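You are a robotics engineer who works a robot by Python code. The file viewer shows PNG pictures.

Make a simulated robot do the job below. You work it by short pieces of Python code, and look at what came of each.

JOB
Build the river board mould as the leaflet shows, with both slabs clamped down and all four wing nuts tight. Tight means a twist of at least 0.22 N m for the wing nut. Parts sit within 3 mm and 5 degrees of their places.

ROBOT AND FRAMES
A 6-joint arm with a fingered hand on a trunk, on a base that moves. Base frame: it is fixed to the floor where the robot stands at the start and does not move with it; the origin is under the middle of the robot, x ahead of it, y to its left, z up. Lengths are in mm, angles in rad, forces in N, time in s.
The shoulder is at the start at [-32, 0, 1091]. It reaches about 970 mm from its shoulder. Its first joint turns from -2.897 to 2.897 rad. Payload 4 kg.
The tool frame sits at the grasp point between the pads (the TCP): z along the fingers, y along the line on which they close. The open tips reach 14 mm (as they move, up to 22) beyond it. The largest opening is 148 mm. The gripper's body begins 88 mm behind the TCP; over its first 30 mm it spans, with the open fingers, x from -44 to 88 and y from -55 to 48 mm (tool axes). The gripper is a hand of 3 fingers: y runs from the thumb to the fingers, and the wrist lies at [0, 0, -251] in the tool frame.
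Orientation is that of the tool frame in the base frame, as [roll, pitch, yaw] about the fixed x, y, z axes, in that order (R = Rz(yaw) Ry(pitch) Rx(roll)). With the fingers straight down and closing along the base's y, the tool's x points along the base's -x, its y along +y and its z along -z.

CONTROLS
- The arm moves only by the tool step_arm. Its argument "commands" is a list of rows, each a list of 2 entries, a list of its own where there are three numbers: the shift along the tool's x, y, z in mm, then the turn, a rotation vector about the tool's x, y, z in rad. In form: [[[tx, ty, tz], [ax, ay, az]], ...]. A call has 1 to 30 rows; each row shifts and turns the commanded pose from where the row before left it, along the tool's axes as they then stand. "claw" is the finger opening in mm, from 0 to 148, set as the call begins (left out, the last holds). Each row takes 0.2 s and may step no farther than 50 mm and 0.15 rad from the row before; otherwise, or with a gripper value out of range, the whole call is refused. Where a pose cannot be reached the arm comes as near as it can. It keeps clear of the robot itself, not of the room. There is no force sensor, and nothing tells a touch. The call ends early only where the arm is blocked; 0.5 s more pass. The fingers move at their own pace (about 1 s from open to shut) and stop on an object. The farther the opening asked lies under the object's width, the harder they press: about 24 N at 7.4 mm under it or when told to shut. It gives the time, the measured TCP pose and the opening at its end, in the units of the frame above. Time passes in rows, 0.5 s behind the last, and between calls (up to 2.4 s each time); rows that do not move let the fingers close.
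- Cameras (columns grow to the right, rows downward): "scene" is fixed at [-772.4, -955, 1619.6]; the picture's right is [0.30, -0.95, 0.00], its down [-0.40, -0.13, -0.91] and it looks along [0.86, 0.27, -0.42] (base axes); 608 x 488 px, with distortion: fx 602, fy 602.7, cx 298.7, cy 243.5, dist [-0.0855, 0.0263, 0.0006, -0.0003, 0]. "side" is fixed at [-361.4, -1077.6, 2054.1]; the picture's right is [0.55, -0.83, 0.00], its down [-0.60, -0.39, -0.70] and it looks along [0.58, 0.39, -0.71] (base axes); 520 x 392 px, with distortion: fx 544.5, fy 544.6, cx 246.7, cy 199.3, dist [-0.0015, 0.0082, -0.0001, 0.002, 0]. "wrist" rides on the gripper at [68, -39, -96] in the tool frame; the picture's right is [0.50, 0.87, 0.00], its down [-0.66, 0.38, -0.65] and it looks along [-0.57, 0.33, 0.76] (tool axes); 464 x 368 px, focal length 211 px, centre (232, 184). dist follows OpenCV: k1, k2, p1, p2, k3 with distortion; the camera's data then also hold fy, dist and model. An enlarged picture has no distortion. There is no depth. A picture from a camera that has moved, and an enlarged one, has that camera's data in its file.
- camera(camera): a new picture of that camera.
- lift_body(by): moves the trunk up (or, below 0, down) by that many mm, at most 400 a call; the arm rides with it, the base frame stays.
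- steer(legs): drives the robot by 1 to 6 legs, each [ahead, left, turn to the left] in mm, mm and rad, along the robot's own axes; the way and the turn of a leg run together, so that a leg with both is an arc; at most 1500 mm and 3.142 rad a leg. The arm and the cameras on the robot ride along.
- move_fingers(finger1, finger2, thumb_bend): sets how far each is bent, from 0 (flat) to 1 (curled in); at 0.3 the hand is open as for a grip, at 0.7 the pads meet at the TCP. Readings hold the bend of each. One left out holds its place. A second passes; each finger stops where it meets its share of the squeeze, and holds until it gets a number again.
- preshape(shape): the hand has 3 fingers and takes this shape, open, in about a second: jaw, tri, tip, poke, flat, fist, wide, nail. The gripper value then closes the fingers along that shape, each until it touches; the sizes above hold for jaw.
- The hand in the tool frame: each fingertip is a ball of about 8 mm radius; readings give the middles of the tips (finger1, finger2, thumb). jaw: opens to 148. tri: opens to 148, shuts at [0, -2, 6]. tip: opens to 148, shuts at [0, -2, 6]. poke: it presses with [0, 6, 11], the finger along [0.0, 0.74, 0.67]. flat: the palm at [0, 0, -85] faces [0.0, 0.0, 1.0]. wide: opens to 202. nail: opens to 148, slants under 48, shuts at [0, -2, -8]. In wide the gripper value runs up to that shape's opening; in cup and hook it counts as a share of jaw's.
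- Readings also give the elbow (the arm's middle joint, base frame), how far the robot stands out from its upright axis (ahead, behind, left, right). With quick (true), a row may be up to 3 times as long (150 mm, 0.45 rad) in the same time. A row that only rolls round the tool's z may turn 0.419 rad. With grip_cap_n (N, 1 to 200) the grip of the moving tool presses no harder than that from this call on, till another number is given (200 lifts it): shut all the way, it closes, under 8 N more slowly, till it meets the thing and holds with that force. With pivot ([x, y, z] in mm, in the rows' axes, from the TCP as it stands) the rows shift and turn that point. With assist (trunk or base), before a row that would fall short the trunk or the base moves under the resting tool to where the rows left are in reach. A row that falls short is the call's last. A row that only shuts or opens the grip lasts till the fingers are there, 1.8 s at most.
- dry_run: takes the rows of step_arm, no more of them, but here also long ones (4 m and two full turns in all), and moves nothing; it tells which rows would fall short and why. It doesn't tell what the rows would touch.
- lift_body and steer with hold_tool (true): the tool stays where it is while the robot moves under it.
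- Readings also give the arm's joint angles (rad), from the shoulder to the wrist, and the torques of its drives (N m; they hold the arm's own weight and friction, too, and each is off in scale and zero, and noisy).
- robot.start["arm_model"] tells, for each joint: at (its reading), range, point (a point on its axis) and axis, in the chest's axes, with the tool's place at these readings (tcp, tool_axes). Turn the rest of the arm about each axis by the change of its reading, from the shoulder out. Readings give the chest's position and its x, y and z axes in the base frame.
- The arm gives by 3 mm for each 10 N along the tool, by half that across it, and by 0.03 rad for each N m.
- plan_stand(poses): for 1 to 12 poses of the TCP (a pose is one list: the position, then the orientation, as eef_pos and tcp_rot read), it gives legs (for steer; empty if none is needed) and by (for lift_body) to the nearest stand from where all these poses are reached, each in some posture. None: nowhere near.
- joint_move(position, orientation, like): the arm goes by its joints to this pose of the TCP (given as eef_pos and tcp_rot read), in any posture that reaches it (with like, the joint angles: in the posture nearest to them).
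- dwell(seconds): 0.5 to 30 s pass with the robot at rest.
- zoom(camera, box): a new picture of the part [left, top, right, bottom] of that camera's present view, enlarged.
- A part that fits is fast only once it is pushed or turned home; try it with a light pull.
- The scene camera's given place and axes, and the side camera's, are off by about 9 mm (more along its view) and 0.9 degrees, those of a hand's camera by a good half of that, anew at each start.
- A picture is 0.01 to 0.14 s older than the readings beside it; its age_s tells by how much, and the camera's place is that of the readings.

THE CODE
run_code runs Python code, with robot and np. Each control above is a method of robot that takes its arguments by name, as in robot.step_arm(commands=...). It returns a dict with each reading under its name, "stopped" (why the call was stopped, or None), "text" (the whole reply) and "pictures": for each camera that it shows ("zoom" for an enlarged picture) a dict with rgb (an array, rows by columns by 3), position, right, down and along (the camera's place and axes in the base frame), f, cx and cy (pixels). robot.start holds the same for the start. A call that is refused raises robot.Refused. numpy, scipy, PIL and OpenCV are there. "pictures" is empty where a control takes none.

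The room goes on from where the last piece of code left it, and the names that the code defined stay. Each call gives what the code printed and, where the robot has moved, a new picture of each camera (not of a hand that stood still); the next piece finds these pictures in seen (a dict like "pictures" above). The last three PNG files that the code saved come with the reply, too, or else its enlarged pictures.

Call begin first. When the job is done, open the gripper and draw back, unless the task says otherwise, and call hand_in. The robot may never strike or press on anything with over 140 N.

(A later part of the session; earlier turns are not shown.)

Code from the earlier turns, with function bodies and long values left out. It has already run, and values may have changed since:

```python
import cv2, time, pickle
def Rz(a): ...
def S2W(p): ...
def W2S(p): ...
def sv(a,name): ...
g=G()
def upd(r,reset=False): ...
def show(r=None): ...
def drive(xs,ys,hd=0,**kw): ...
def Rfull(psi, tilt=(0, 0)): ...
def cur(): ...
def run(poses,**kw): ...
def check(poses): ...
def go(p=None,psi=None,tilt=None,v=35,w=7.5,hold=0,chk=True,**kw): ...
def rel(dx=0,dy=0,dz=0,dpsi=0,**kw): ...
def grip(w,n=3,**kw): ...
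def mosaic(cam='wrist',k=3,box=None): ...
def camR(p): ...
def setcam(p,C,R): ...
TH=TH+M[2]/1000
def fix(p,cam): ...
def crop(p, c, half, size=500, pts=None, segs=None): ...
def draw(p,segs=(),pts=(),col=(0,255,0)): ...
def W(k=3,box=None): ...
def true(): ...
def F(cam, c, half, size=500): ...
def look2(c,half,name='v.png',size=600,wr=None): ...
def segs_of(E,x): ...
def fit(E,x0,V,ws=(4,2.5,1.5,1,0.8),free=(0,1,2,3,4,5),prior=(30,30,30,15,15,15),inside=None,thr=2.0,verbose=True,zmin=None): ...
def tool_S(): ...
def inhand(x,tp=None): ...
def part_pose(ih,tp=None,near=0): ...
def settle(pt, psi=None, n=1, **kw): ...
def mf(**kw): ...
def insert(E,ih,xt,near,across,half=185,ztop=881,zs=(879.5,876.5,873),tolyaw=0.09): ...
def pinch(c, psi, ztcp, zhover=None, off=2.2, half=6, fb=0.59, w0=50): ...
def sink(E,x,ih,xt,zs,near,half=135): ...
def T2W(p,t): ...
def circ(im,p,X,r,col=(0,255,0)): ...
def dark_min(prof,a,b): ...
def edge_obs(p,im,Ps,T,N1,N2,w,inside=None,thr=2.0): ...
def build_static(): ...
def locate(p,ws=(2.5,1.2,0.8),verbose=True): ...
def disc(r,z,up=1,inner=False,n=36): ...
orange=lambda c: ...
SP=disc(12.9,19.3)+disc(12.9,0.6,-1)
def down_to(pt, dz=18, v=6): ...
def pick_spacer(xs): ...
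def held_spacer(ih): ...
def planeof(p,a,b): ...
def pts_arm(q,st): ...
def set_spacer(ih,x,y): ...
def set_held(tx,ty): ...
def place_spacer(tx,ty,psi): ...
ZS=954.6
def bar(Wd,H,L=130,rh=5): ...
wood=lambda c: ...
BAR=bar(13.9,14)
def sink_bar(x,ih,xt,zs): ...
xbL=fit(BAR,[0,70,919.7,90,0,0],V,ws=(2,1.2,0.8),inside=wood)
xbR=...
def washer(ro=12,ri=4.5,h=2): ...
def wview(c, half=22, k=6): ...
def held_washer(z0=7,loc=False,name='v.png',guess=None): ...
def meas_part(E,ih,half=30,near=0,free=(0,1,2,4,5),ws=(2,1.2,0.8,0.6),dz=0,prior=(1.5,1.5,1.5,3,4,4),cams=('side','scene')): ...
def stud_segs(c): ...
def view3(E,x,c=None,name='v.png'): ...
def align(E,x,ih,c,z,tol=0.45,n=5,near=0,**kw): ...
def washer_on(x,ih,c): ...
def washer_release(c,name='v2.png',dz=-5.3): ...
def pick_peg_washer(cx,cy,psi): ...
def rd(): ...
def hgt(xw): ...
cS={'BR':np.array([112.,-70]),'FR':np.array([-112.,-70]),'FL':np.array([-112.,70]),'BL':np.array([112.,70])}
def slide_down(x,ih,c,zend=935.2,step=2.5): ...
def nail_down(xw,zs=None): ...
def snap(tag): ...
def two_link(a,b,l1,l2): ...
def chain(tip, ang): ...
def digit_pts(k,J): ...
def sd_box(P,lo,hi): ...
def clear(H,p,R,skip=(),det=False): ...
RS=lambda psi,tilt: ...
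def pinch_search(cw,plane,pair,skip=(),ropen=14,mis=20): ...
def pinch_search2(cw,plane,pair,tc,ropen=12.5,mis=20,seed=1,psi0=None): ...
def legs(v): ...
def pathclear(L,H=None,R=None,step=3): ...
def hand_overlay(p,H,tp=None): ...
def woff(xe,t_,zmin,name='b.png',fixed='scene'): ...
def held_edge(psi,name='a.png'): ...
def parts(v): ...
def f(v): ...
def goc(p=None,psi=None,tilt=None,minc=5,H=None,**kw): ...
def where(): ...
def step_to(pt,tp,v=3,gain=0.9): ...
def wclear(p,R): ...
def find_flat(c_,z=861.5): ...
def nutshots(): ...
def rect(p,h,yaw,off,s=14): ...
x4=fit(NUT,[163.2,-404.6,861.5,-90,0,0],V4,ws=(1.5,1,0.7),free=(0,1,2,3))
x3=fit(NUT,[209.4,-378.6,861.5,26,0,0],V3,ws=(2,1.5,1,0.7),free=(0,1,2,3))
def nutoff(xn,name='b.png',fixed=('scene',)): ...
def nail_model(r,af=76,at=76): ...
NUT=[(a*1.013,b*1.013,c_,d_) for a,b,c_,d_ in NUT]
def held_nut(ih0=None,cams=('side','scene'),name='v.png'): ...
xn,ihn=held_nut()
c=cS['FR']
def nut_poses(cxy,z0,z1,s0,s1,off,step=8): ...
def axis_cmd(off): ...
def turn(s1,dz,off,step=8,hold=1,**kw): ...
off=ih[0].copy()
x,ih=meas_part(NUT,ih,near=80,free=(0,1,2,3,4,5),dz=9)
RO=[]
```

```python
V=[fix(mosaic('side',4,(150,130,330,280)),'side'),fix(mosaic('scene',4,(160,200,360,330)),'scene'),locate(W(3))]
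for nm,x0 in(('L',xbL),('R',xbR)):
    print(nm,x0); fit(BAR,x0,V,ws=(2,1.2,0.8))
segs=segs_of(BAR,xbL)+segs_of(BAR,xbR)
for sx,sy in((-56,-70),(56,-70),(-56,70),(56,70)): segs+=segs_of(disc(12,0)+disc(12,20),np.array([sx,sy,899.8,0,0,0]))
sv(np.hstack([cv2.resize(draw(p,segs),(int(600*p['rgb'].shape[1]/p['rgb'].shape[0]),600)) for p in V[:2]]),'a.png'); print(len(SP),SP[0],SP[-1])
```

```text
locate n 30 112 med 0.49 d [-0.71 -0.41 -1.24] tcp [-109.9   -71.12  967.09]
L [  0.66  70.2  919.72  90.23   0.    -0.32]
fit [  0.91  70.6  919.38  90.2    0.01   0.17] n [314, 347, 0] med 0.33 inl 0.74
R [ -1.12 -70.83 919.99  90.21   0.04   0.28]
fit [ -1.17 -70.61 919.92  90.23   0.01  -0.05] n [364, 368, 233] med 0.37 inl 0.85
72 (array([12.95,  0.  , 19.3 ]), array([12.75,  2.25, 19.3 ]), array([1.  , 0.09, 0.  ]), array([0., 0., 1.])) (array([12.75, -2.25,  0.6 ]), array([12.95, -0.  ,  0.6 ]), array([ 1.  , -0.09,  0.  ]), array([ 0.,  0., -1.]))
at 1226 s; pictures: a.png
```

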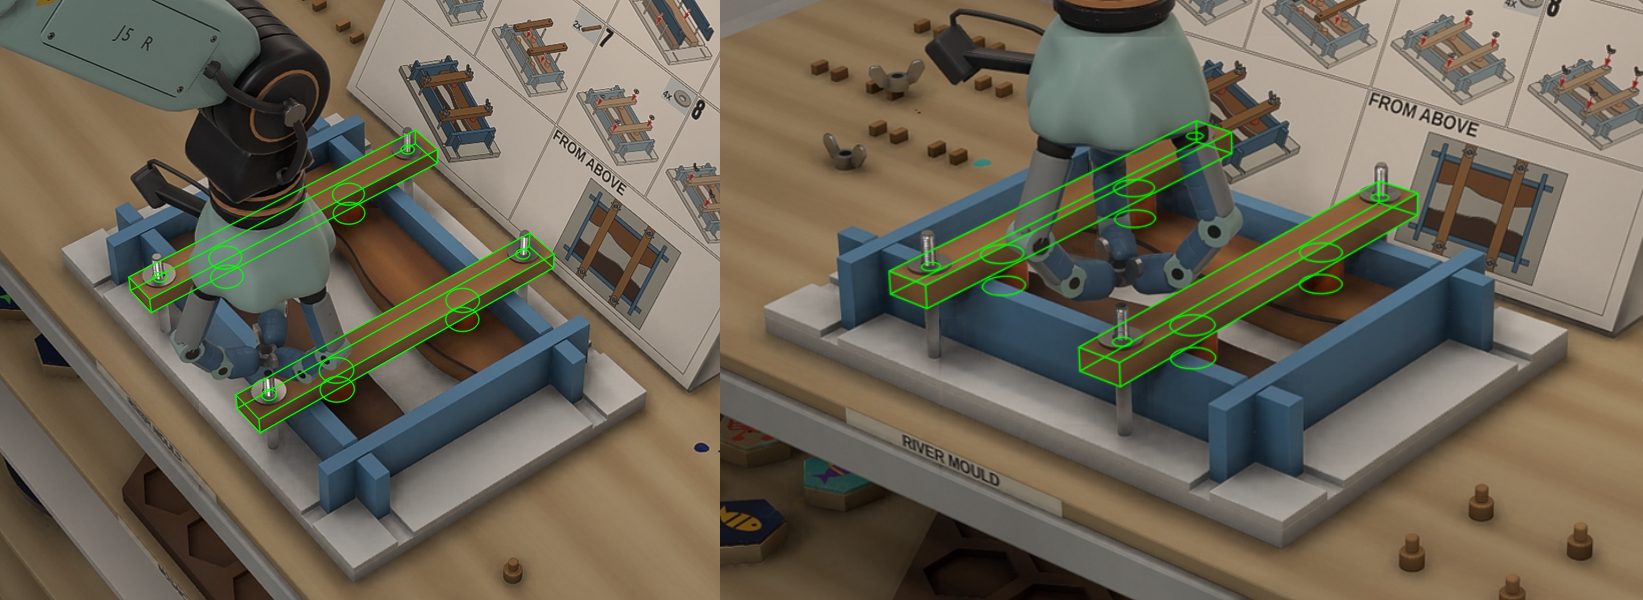

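```python
KW=dict(free=(0,1,2,3,4,5),dz=9)
x,ih=meas_part(NUT,ih,near=80,**KW)
x,ih=align(NUT,x,ih,c,ZS+1.5,near=80,tol=0.4,**KW)
for k in range(6):
    e=c-x[:2]; rel(0.4*e[0],0.4*e[1],-1.2,hold=1); x,ih=meas_part(NUT,ih,near=80,**KW); s=g.st; lag=cur()[0][2]-g.tp[0][2]
    print('   nut below top %.1f'%(ZS-x[2]),'ih',ih[0],'lag %.1f'%lag,'tau',s['joint torques'][1:7:2],s['joint torques'][6],'w',s['width'])
    if k==0: lag0=lag
    if lag<lag0-1.5: break
view3(NUT,x,c)
```

```text
fit [-112.16  -70.12  968.77   77.79   -0.78   -0.63] n [139, 139, 134] med 0.32 inl 0.85
fit [-111.96  -70.11  959.57   77.88   -0.79   -0.75] n [141, 142, 135] med 0.30 inl 0.83
fit [-112.33  -70.16  956.91   77.77   -0.84   -0.7 ] n [140, 141, 137] med 0.29 inl 0.85
fit [-112.19  -70.15  955.47   77.74   -1.02   -0.63] n [141, 140, 140] med 0.33 inl 0.87
   nut below top -0.9 ih [ 0.42 -2.28 -1.58] lag -0.0 tau [-14.13, -4.71, -0.31] -0.12 w 13.3
fit [-112.26  -70.18  953.92   77.82   -0.93   -0.65] n [140, 143, 136] med 0.35 inl 0.85
   nut below top 0.7 ih [ 0.52 -2.4  -1.73] lag 0.5 tau [-13.64, -4.58, -0.39] -0.13 w 13.3
fit [-112.3   -70.08  953.07   77.74   -0.79   -0.45] n [140, 141, 130] med 0.32 inl 0.85
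   nut below top 1.5 ih [ 0.58 -2.43 -1.91] lag 0.3 tau [-13.78, -4.49, -0.37] -0.13 w 13.3
fit [-111.6   -69.64  951.77   77.84   -1.27   -0.84] n [142, 145, 141] med 0.35 inl 0.85
   nut below top 2.8 ih [ 0.64 -2.36 -1.8 ] lag 0.3 tau [-13.86, -5.03, -0.39] -0.11 w 13.3
fit [-112.11  -70.21  950.5    77.71   -1.26   -0.76] n [142, 143, 135] med 0.32 inl 0.85
   nut below top 4.1 ih [ 0.6  -2.36 -1.77] lag 0.4 tau [-13.99, -4.62, -0.27] -0.13 w 13.2
fit [-112.21  -70.15  949.57   77.87   -0.98   -0.8 ] n [139, 137, 136] med 0.31 inl 0.86
   nut below top 5.0 ih [ 0.61 -2.4  -1.79] lag 0.1 tau [-13.7, -4.49, -0.37] -0.14 w 13.3
at 1231 s; pictures: scene, wrist, side, v.png
```

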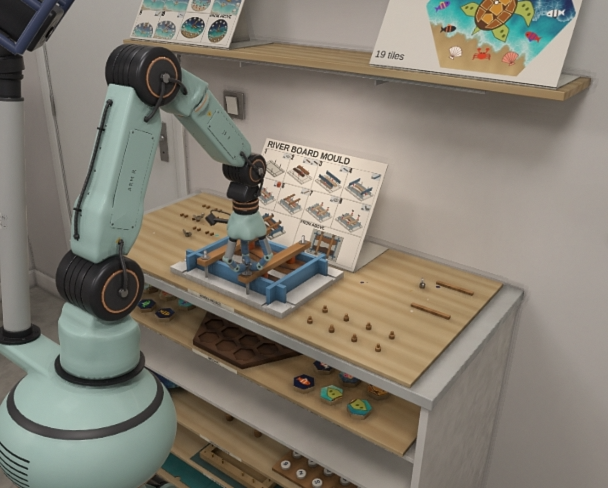

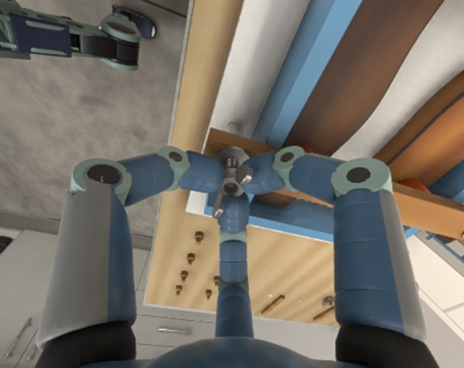

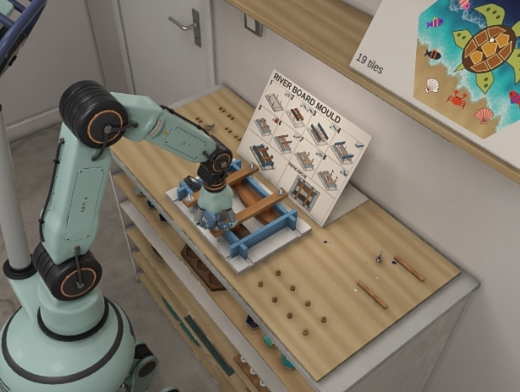

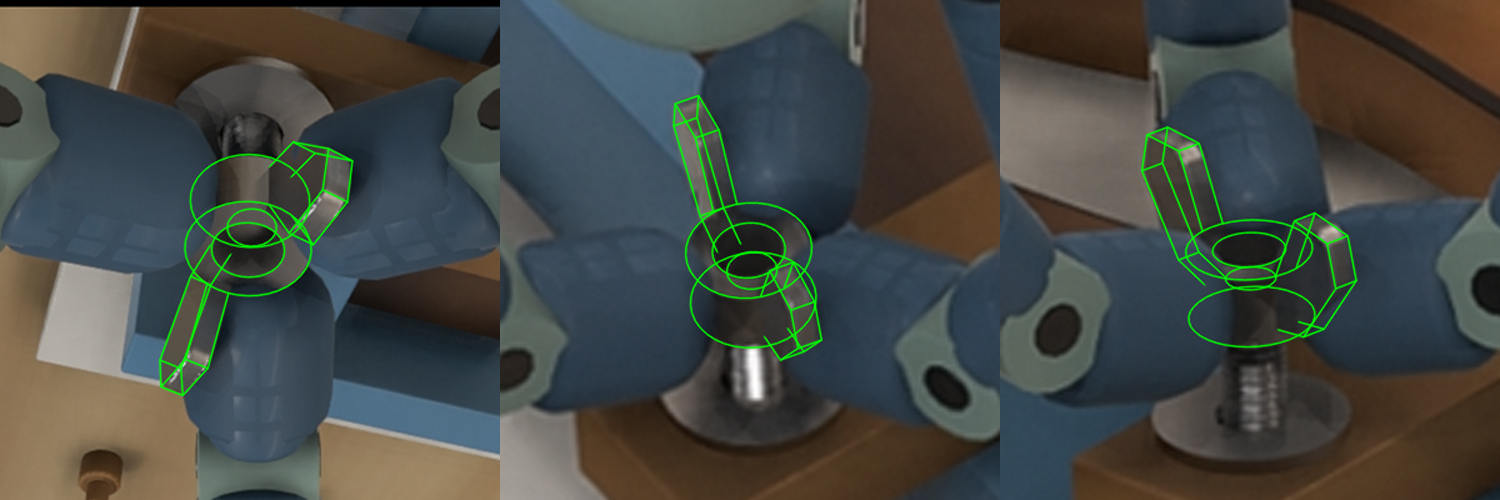

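```python
def sink(x,ih,c,near,n=8,step=1.0,lag0=0.3,cams=('side','scene')):
    for k in range(n):
        e=c-x[:2]; z0=x[2]; rel(0.4*e[0],0.4*e[1],-step,hold=1); x,ih=meas_part(NUT,ih,near=near,cams=cams,**KW); s=g.st; lag=cur()[0][2]-g.tp[0][2]
        print('   nut below top %.1f'%(ZS-x[2]),'ih',ih[0],'lag %.1f'%lag,'tau',s['joint torques'][1:7:2],s['joint torques'][6],'w',s['width'])
        if lag+(ih[0][2]-ihz)<lag0-1.2 or x[2]<937.2: break
    view3(NUT,x,c); return x,ih
ihz=-1.8
x,ih=sink(x,ih,c,80)
```

```text
fit [-111.41  -69.91  948.2    79.21   -1.87    1.13] n [143, 139, 131] med 0.29 inl 0.85
   nut below top 6.4 ih [ 0.34 -2.12 -1.93] lag 0.6 tau [-14.35, -4.47, -0.36] -0.17 w 13.3
fit [-111.72  -70.03  947.48   79.13   -1.78    1.1 ] n [142, 145, 136] med 0.32 inl 0.85
   nut below top 7.1 ih [ 0.57 -2.29 -2.29] lag 0.7 tau [-13.75, -4.48, -0.39] -0.13 w 13.3
fit [-111.67  -69.99  945.47   79.12   -1.76    0.98] n [145, 145, 133] med 0.28 inl 0.83
   nut below top 9.1 ih [ 0.51 -2.25 -2.11] lag 1.5 tau [-14.08, -4.56, -0.34] -0.13 w 13.3
fit [-111.79  -69.88  944.32   78.92   -0.64   -0.72] n [143, 145, 137] med 0.36 inl 0.83
   nut below top 10.3 ih [ 0.57 -2.37 -1.77] lag 1.3 tau [-14.39, -4.8, -0.22] -0.13 w 13.3
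fit [-111.75  -69.86  943.88   78.86   -0.81   -0.57] n [144, 145, 135] med 0.35 inl 0.84
   nut below top 10.7 ih [ 0.6  -2.38 -1.98] lag 1.0 tau [-13.89, -4.44, -0.36] -0.12 w 13.3
fit [-111.78  -69.91  943.72   78.94   -0.99   -0.81] n [145, 147, 136] med 0.34 inl 0.80
   nut below top 10.9 ih [ 0.59 -2.32 -1.83] lag -0.0 tau [-14.17, -4.59, -0.31] -0.13 w 13.3
fit [-111.59  -69.78  942.12   78.91   -1.05   -0.81] n [137, 141, 135] med 0.37 inl 0.82
   nut below top 12.5 ih [ 0.57 -2.28 -1.74] lag 0.5 tau [-13.93, -4.49, -0.34] -0.13 w 13.3
fit [-112.01  -69.91  940.72   78.88    0.33   -0.41] n [136, 140, 132] med 0.41 inl 0.82
   nut below top 13.9 ih [ 0.83 -2.42 -1.62] lag 0.8 tau [-14.13, -4.29, -0.05] -0.09 w 13.0
at 1236 s; pictures: scene, wrist, side, v.png
```

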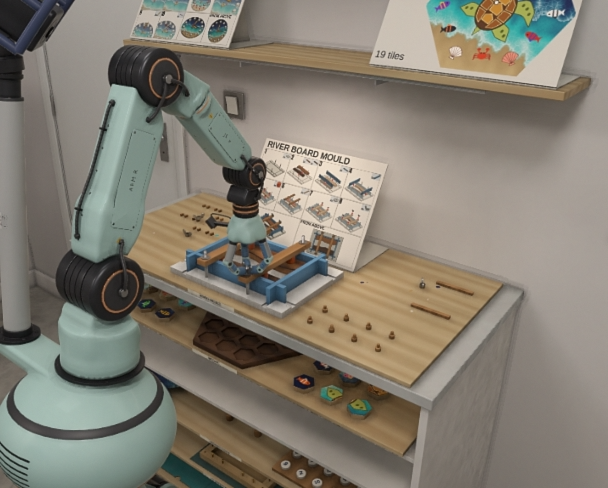

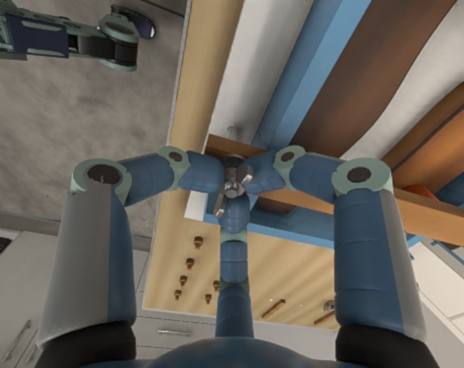

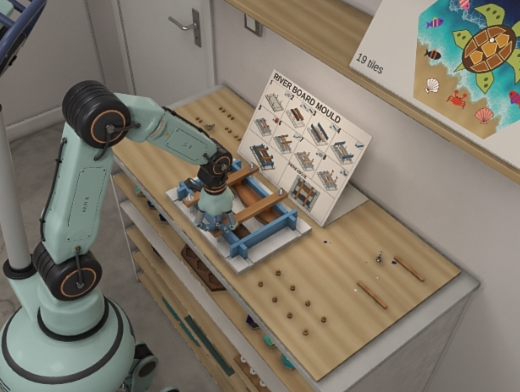

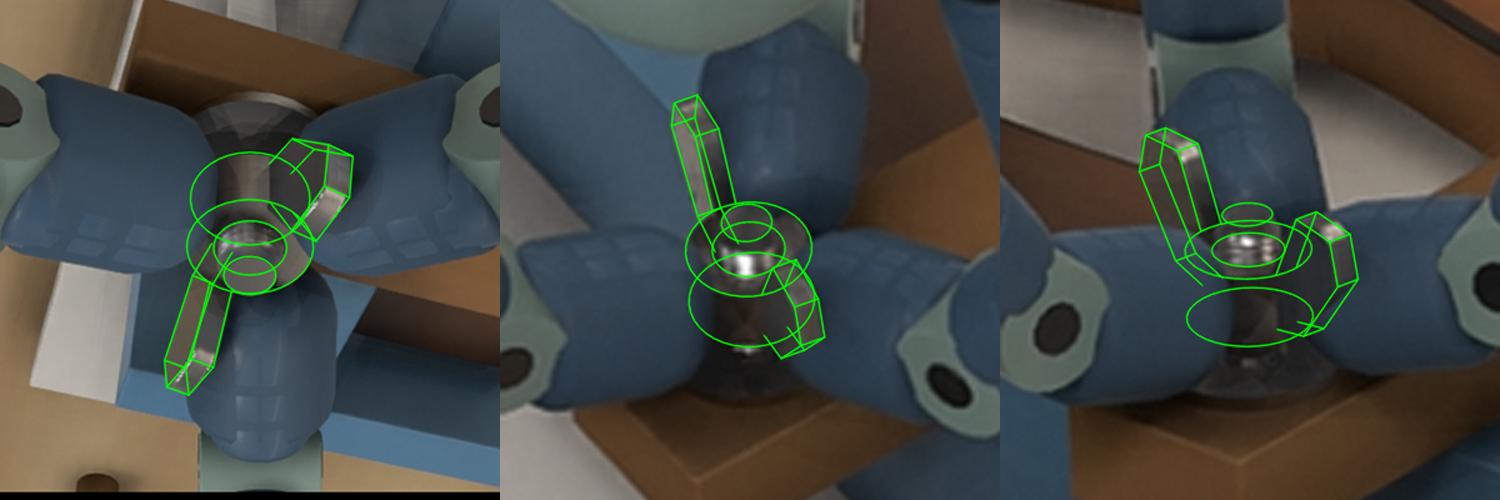

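```python
x,ih=sink(x,ih,c,80,n=4,step=0.7,lag0=0.7)
```

```text
fit [-111.9   -69.95  940.52   78.99   -0.09   -0.47] n [139, 139, 132] med 0.40 inl 0.83
   nut below top 14.1 ih [ 0.7  -2.34 -1.99] lag 0.7 tau [-13.69, -3.91, -0.12] -0.13 w 13.2
fit [-111.91  -70.    940.53   78.96   -0.11   -0.4 ] n [138, 140, 135] med 0.40 inl 0.84
   nut below top 14.1 ih [ 0.69 -2.35 -1.98] lag -0.1 tau [-13.39, -3.85, -0.16] -0.13 w 13.2
fit [-111.91  -70.12  940.52   78.98   -0.13   -0.37] n [140, 141, 134] med 0.42 inl 0.82
   nut below top 14.1 ih [ 0.93 -2.23 -2.19] lag -0.6 tau [-13.13, -3.04, 0.19] -0.12 w 13.2
at 1237 s; pictures: scene, wrist, side, v.png
```

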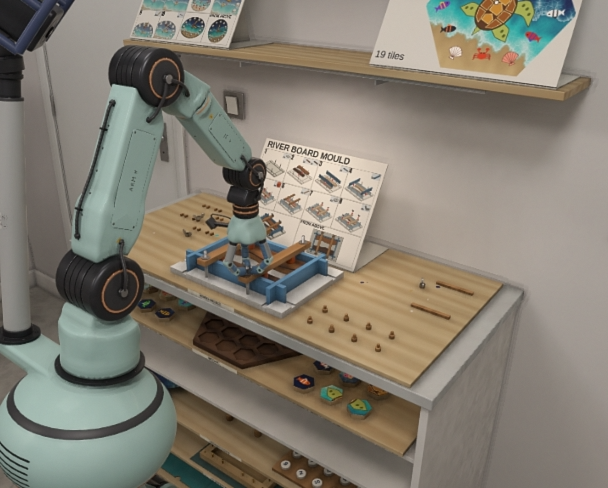

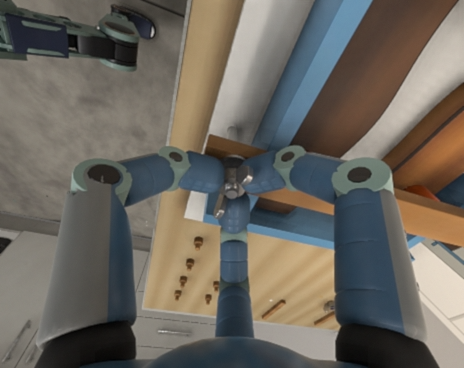

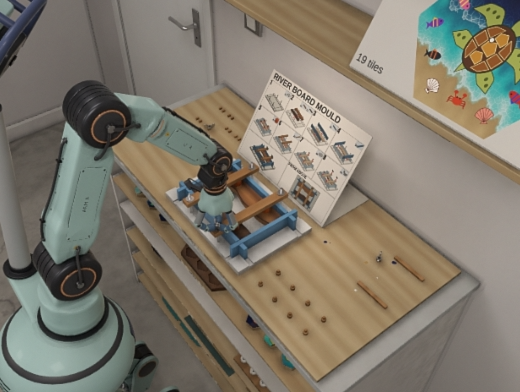

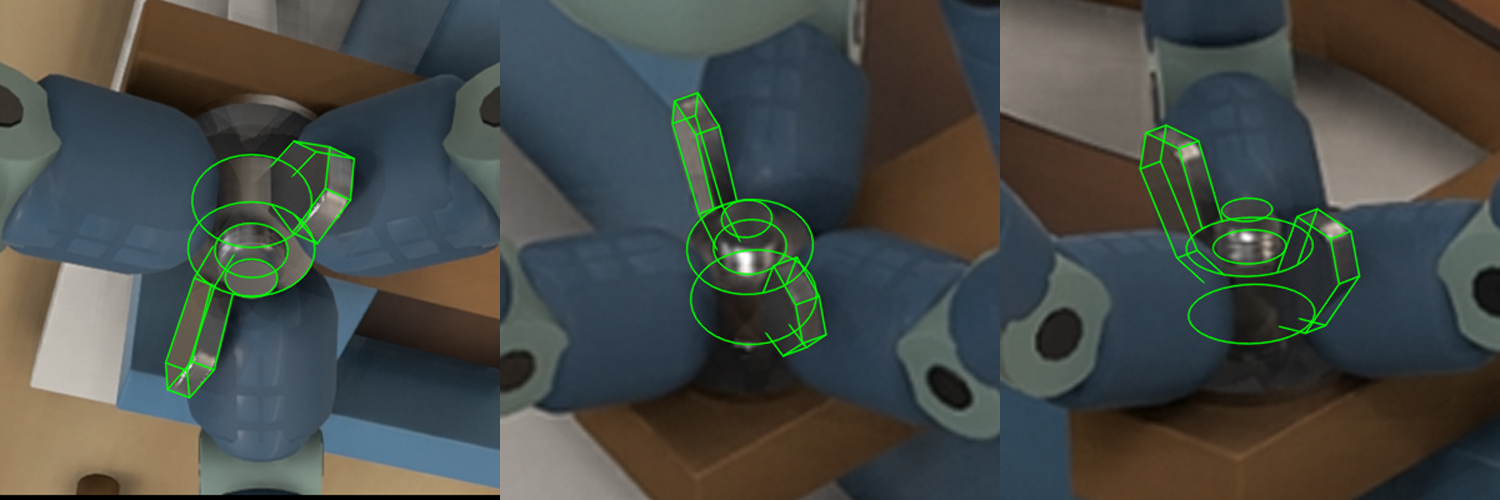

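```python
off=ih[0].copy(); y0,z0=x[3],x[2]
turn(-71,0,off); print('tau7',g.st['joint torques'])
turn(-131,0,off); print('tau7',g.st['joint torques'])
x,ih=meas_part(NUT,ih,near=-41,**KW); print('turned',x[3]-y0,'dz',x[2]-z0,'ih',ih[0],'lag',cur()[0][2]-g.tp[0][2]); view3(NUT,x,c); rd()
```

```text
tau7 [0.66, -12.8, -0.39, -2.57, -0.3, 0.12, -0.07]
tau7 [-0.21, -13.86, -0.4, -3.86, 0.08, -0.21, -0.16]
fit [-112.13  -69.8   940.53  -39.34    0.08    0.02] n [143, 140, 120] med 0.48 inl 0.81
turned -118.31866779569629 dz 0.005555749221230144 ih [-0.03 -2.16 -1.61] lag -1.1353226366130684
z cmd 937.8 meas 937.8 tau [-13.86, -3.86, -0.21] tips [[10.8, 6.5, -8.8], [-10.9, 5.3, -8.4], [-0.4, -14.9, -8.3]] w 13.2
at 1241 s; pictures: scene, wrist, side, v.png
```

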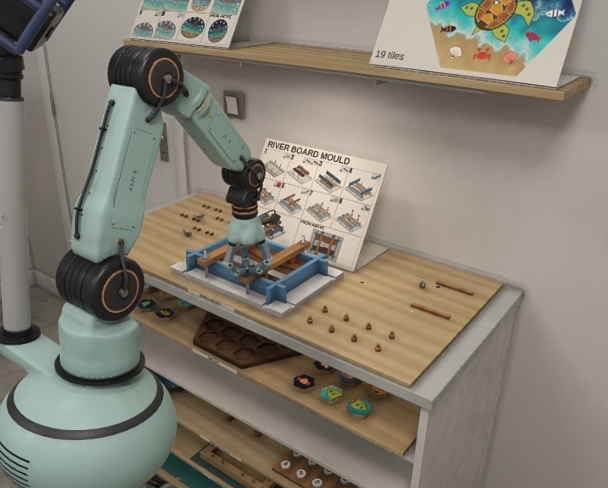

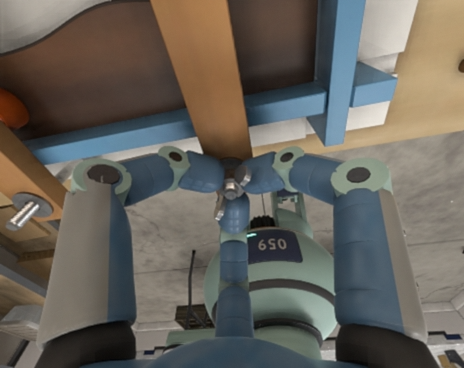

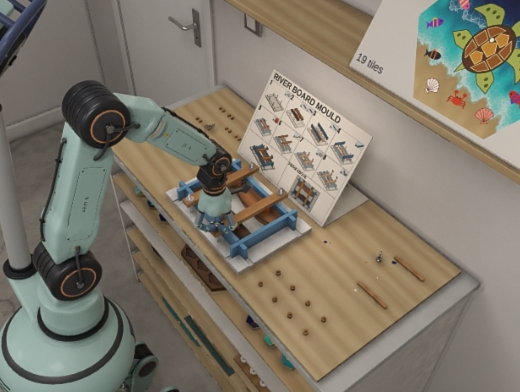

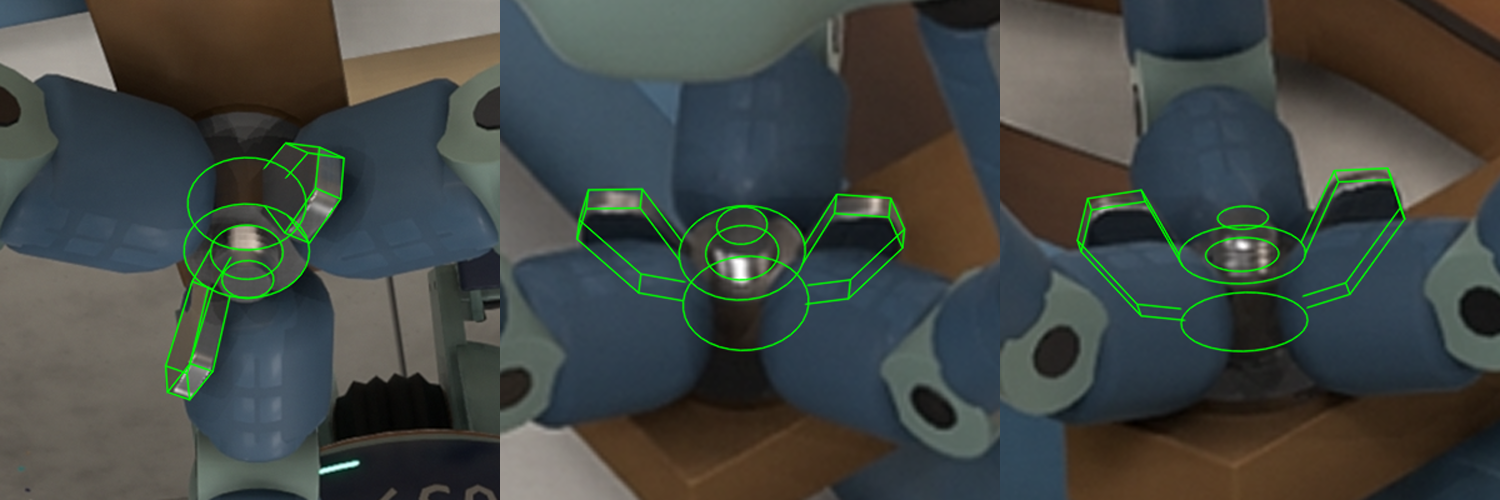

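```python
off=ih[0].copy()
turn(-165,0,off); print(g.st['joint torques'])
rel(dz=1.2,hold=1); grip(46,5,grip_cap_n=10); rel(dz=28,v=7); 
def see_nut(c,yaw,z,name='v.png',cams=('side','scene'),wr=True):
    cc=[*c,z+9]; V=[F(k,cc,26,420) for k in cams]
    if wr:
        wl=locate(W(2),verbose=False); w=setcam(wview(cc,26),wl['position'],camR(wl)); V=[w]+V
    x=fit(NUT,[*c,z,yaw,0,0],V,ws=(3,2,1.2,0.8,0.6),prior=(1,1,2,12,3,3))
    if wr: V[0]=crop(V[0],cc,26,420)
    if name: sv(np.hstack([draw(p,segs_of(NUT,x)) for p in V]),name)
    return x
go([c[0],c[1],None],-11,hold=1)
xN=see_nut(c,-73,940.4)
sv(np.hstack([F(k,[*c,945],22,600)['rgb'] for k in('side','scene')]),'b.png')
```

```text
[-0.95, -13.42, -0.34, -3.17, 0.35, 0.05, -0.1]
fit [-112.05  -70.17  940.08  -74.32    0.14    0.13] n [123, 135, 144] med 0.34 inl 0.86
at 1251 s; pictures: scene, wrist, side, v.png, b.png
```

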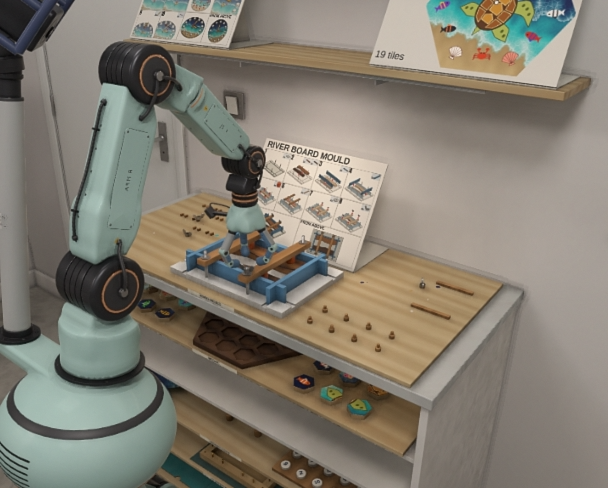

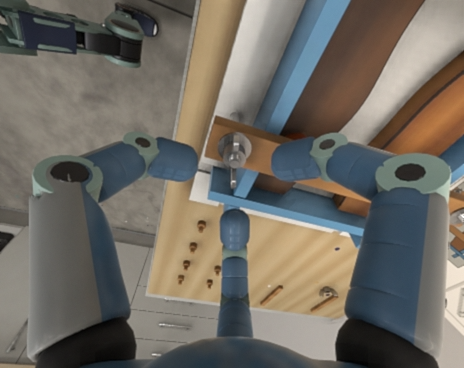

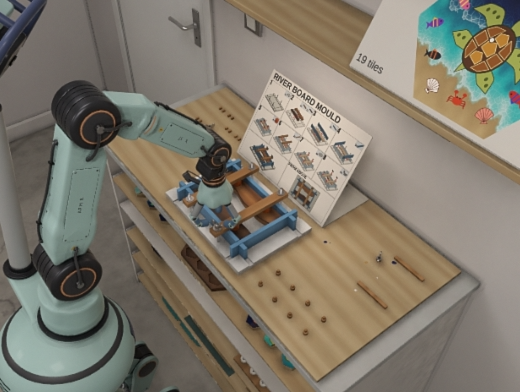

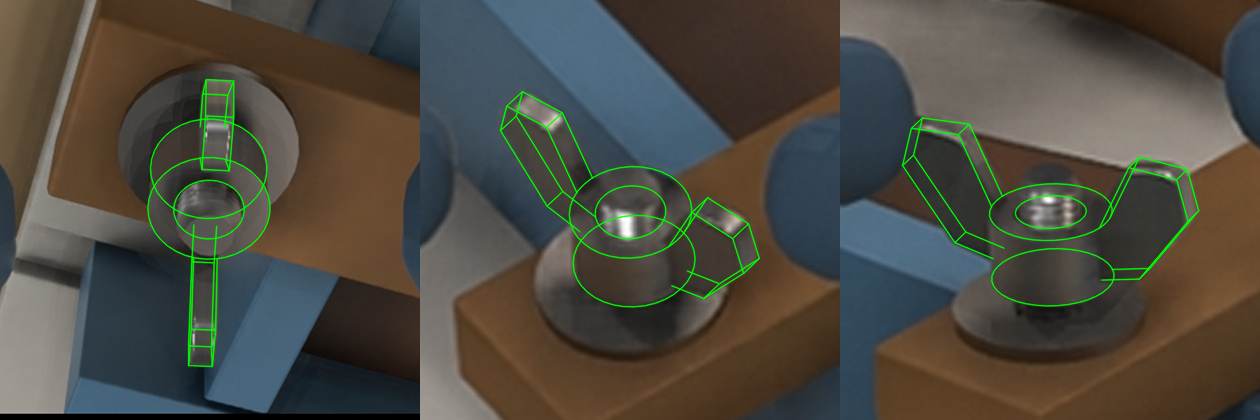

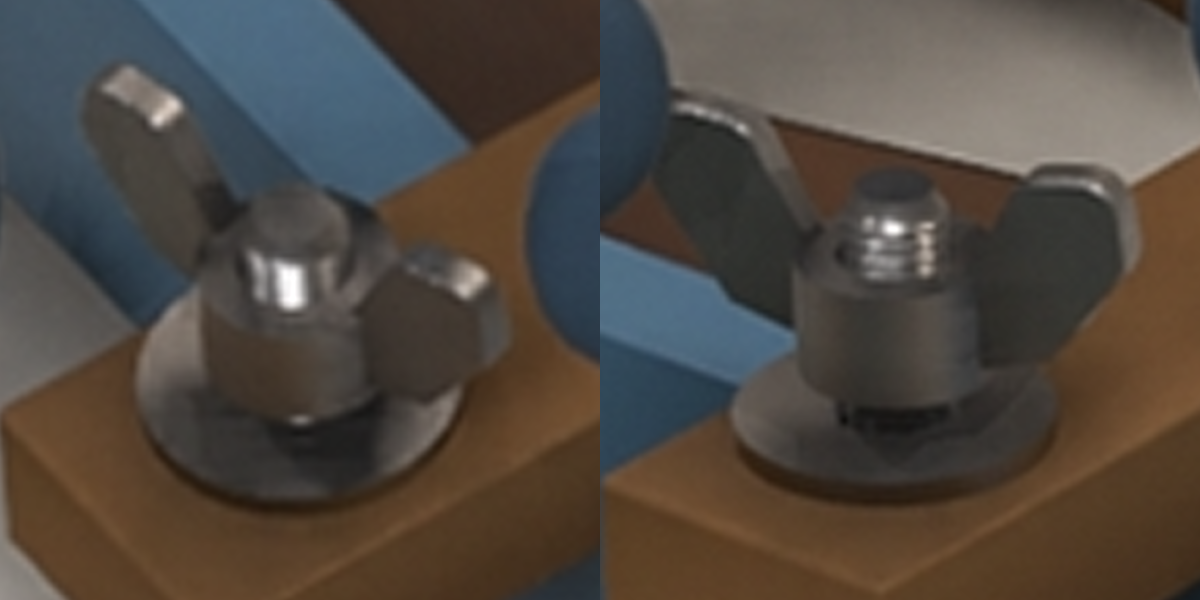

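```python
go([None,None,990],v=15); upd(robot.preshape(shape='jaw')); grip(46,7)
def psi_lims():
    s=cur()[1]; q7=np.degrees(g.st['joint angles'][6]); return s+q7-167,s+q7+167   # lowest, highest psi
def centre_on(c,z,n=3):
    for k in range(n):
        wl=locate(W(2),verbose=False); p=(W2S(wl['tp'])+true()[0])/2; e=np.r_[c,z]-p
        if np.hypot(*e[:2])<0.6 and abs(e[2])<0.9: break
        rel(0.65*e[0],0.65*e[1],0.8*e[2],v=4,hold=1)
    print('centred err',-e)
def start_psi(yaw,mod=60):
    lo,hi=psi_lims(); return hi-((hi-(yaw-90))%mod)
yaw=xN[3]; s0=start_psi(yaw); print(psi_lims(),s0)
go([c[0],c[1],985],s0,w=7.5); down_to([*c,xN[2]+18],dz=14,v=5); centre_on(c,xN[2]+18)
grip(25,3); rd()
look2([*c,950],32,'b.png',size=500,wr=[185,135,279,225])
```

```text
(np.float64(-166.19706942030504), np.float64(167.80293057969496)) 135.67978122873163
down [-112.    -68.86  958.76] err [-0.    1.14  0.68]
centred err [-0.37  0.26 -0.2 ]
z cmd 957.7 meas 957.8 tau [-14.0, -4.68, -0.35] tips [[17.7, 10.3, 5.5], [-18.2, 10.5, 5.9], [-0.1, -21.1, 5.9]] w 23.9
at 1265 s; pictures: scene, wrist, side, b.png
```

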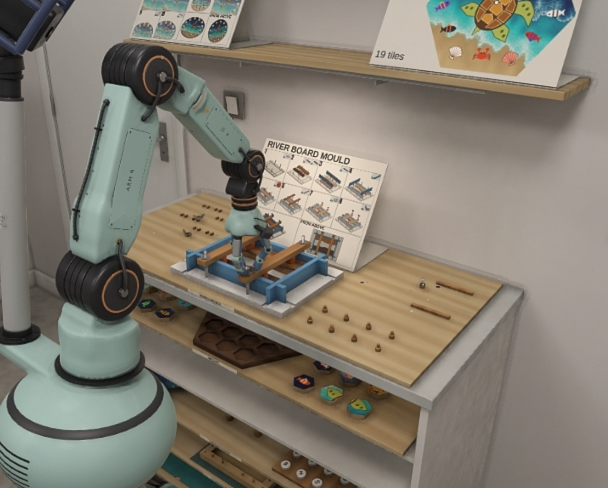

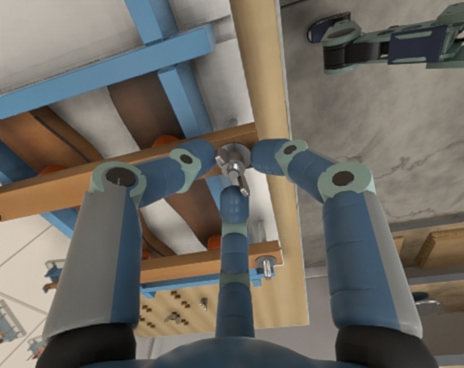

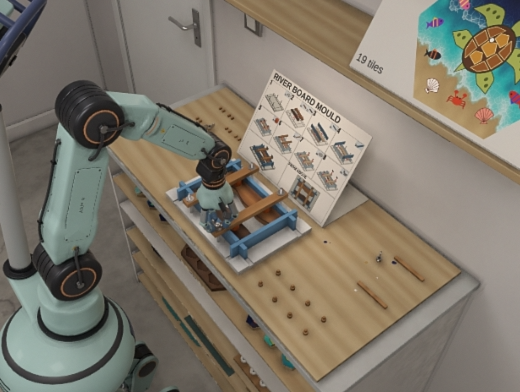

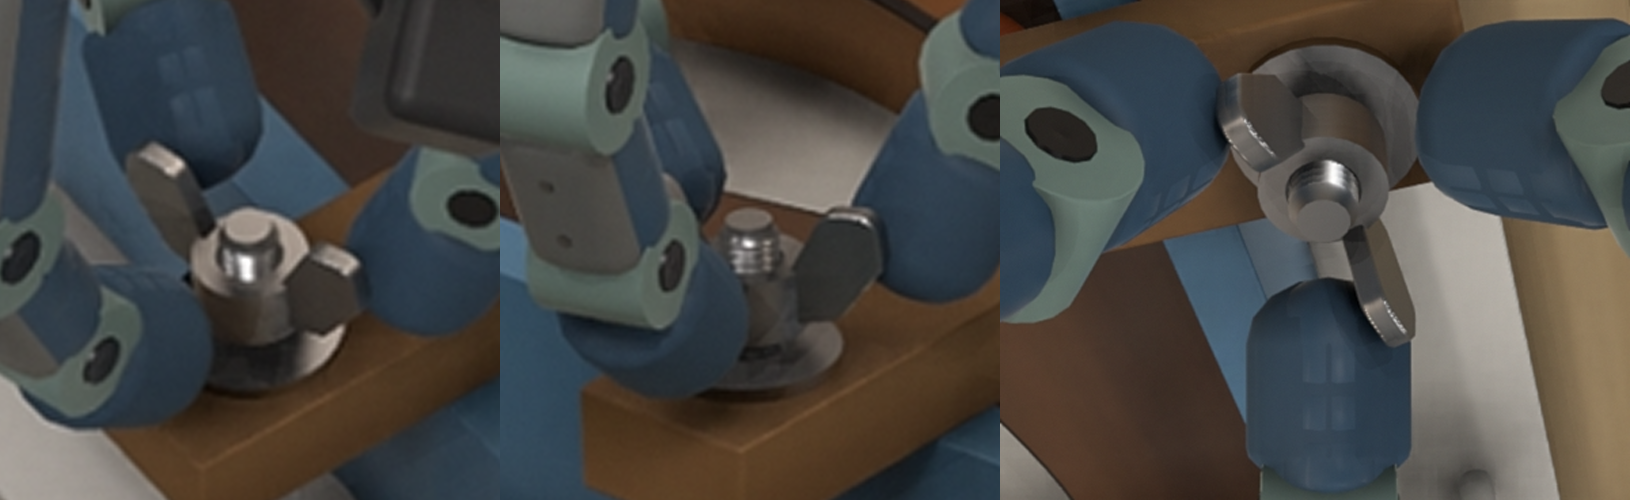

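```python
s0=cur()[1]
for k in(1,2,3):
    go(psi=s0-100*k,w=12,hold=1); s=g.st; print('psi %.0f'%true()[1],'tau',s['joint torques'],s['fingertips'])
grip(46,3); go(psi=-11,w=20); rel(dz=20,v=10,hold=1)
xN2=see_nut(c,xN[3]-300+8,939.3); print('turned',xN2[3]-xN[3],'dz',xN2[2]-xN[2])
```

```text
psi 35 tau [-0.14, -13.45, -0.41, -4.44, 0.22, -0.11, -0.12] [[17.5, 10.9, 6.0], [-17.9, 11.1, 6.8], [0.0, -20.2, 5.4]]
psi -65 tau [-0.49, -13.62, -0.29, -5.79, 0.07, -0.7, -0.12] [[17.5, 10.9, 6.0], [-17.9, 11.1, 6.8], [0.4, -21.6, 5.7]]
psi -164 tau [0.17, -13.12, -0.49, -4.64, -0.27, -0.07, -0.13] [[17.5, 10.9, 6.0], [-17.9, 11.1, 6.8], [0.4, -21.6, 5.7]]
fit [-112.08  -70.13  939.16 -365.99   -0.15   -0.27] n [155, 146, 156] med 0.33 inl 0.87
turned -291.6689003422722 dz -0.9238941817113755
at 1276 s; pictures: scene, wrist, side, v.png
```

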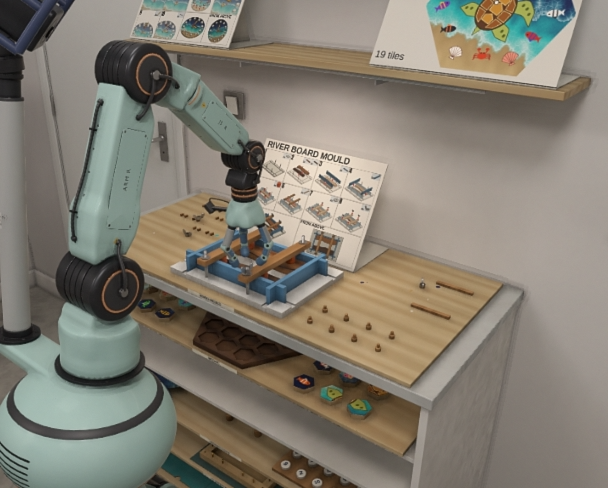

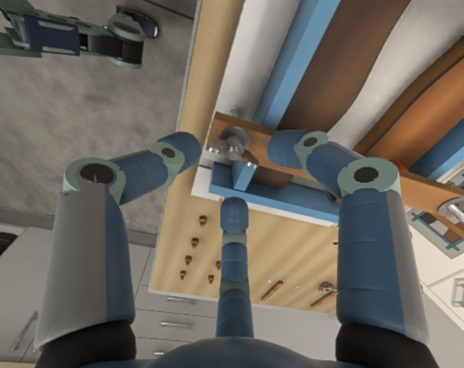

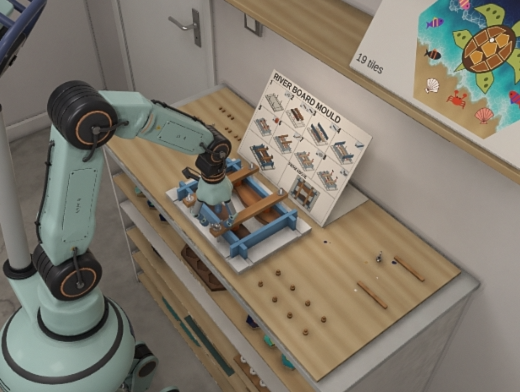

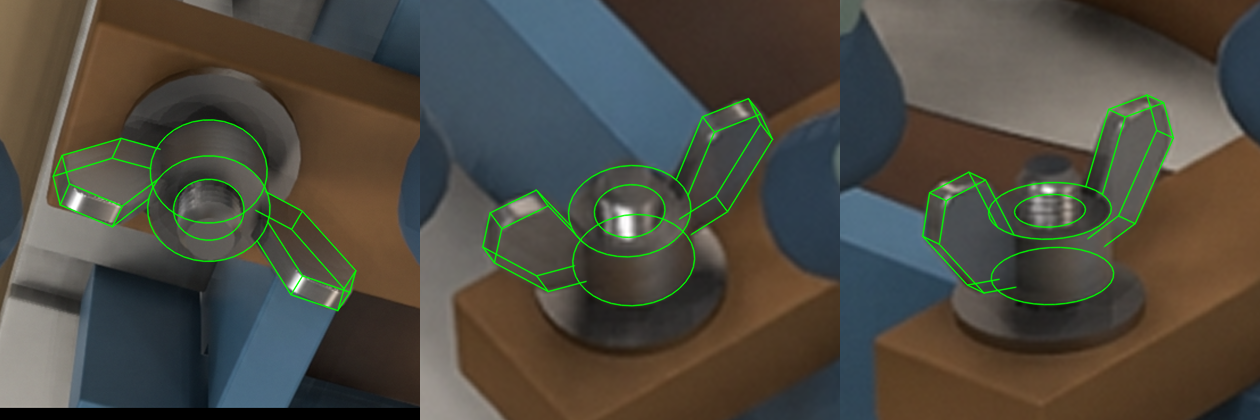

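```python
def strokes(c,xN,n,last=300):
    yaw,z=xN[3],xN[2]
    for k in range(n):
        s0=start_psi(yaw); lo,hi=psi_lims(); d=min(300 if k<n-1 else last,s0-lo)
        go(psi=s0,w=20)
        if k==0: down_to([*c,z+18],dz=14,v=5); centre_on(c,z+18)
        else: rel(dz=-1.0)
        grip(25,3)
        for j in(1,2):
            go(psi=s0-d*j/2,w=14,hold=1); t7=g.st['joint torques'][6]; print('  stroke',k,'psi %.0f'%cur()[1],'tau7',t7,g.st['fingertips'])
            if t7<-0.27: print('resistance'); d=d*j/2; break
        yaw-=d-8; z-=1.25*(d-8)/360; grip(46,3)
        if t7<-0.27: break
    go(psi=-11,w=20); rel(dz=20,v=10,hold=1)
    x=see_nut(c,yaw,z); print('turned %.0f dz %.2f'%(x[3]-xN[3],x[2]-xN[2])); return x
NS={}
NS['FR']=strokes(c,xN2,2)
```

```text
down [-112.24  -70.57  956.75] err [-0.24 -0.57 -0.41]
centred err [-0.44 -0.29 -0.32]
  stroke 0 psi -6 tau7 -0.1 [[18.9, 11.8, 5.2], [-17.3, 9.3, 5.4], [0.8, -20.3, 5.7]]
  stroke 0 psi -156 tau7 -0.11 [[18.9, 11.8, 5.2], [-17.3, 9.3, 5.4], [0.8, -20.3, 5.7]]
  stroke 1 psi 2 tau7 -0.11 [[17.7, 9.6, 6.2], [-18.6, 10.6, 6.1], [-0.2, -20.2, 6.2]]
  stroke 1 psi -148 tau7 -0.14 [[17.7, 9.6, 6.2], [-16.3, 9.6, 6.6], [-0.2, -20.2, 6.2]]
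fit [-112.19  -70.11  937.31 -950.9    -0.29   -0.18] n [144, 139, 158] med 0.42 inl 0.86
turned -585 dz -1.85
at 1303 s; pictures: scene, wrist, side, v.png
```

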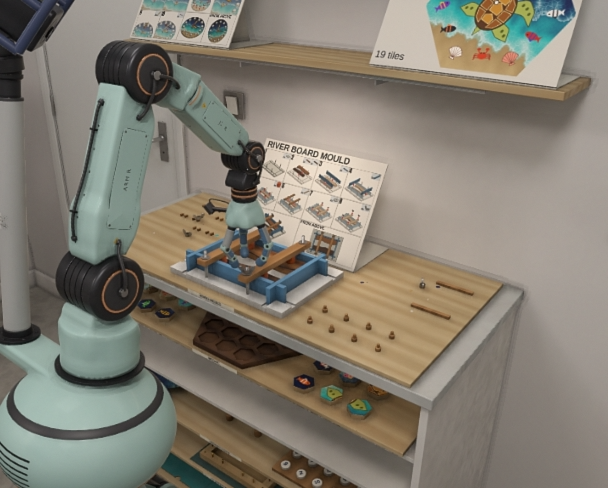

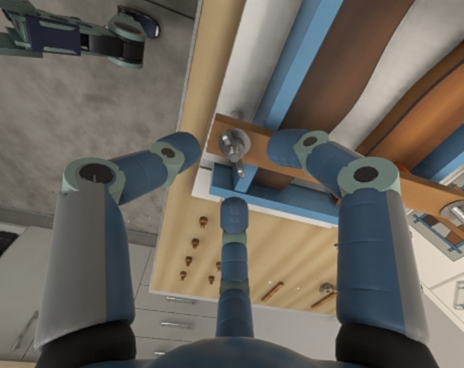

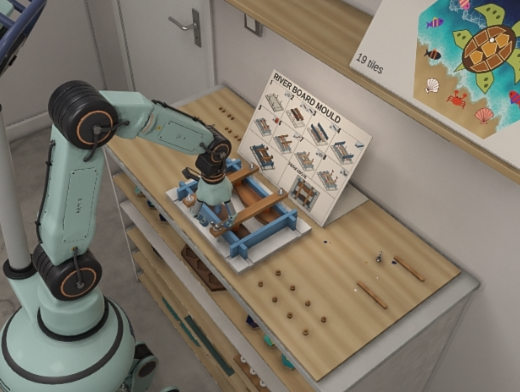

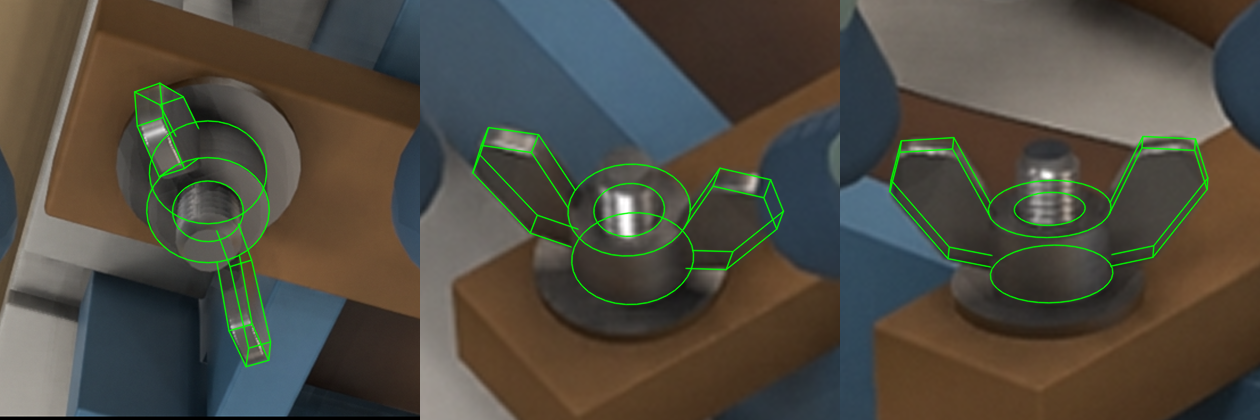

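```python
def nut_approach(xn,psi,zs=861.5,fixed=('side','scene')):
    go([xn[0],xn[1],950],psi,claw=44); go([None,None,905],v=15); down_to([xn[0],xn[1],xn[2]+27],dz=10,v=4)
    print(clear(nail_model(30),np.array([xn[0],xn[1],zs]),RS(psi,(0,0)),(),True))
    return nutoff(xn,fixed=fixed)
def nut_down(xn,o,fixed=('side','scene')):
    rel(0.65*o[0],0.65*o[1],-12,v=4,hold=1); o=nutoff(xn,fixed=())
    rel(0.65*o[0],0.65*o[1],o[2]+3,v=3,hold=1); o=nutoff(xn,fixed=()); rd()
    rel(0.65*o[0],0.65*o[1],o[2]+0.0,v=1.5,hold=1); o=nutoff(xn,fixed=fixed); rd(); return o
go([None,None,1005],v=15); go([0,-200,1005],-61.1)
upd(robot.preshape(shape='nail')); grip(44,7)
drive(-467,-375,0)
x3[2]=861.5
o=nut_approach(x3,-61.1); show()
```

```text
base [-466.33 -374.32    0.47] None [556.0, 298.0, 363.0, 260.0]
down [ 210.64 -379.94  889.45] err [ 1.29 -1.21  0.95]
{'board': np.float64(-0.3), 'rail2': np.float64(9.4)}
fit [ 208.93 -379.4   862.25   29.42    0.      0.  ] n [153] med 0.14 inl 0.89
nut from tcp [ -1.71   0.54 -27.19] yaw-psi 90.6
t 1317.6 S [ 209.66 -379.75  888.8 ] psi -61.2 tilt [ 0.07 -0.13] dcmd [-0.92  0.23 -0.17] w 42.2 stop None
   q [0.016, 1.049, 0.0, 0.595, 0.002, 1.332, 1.058] tau [0.22, -27.98, -0.38, -6.07, 0.04, -0.43, -0.14] tips [[26.1, 15.1, -8.7], [-25.3, 15.3, -8.2], [0.4, -29.9, -8.2]]
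at 1318 s; pictures: scene, wrist, side, b.png
```

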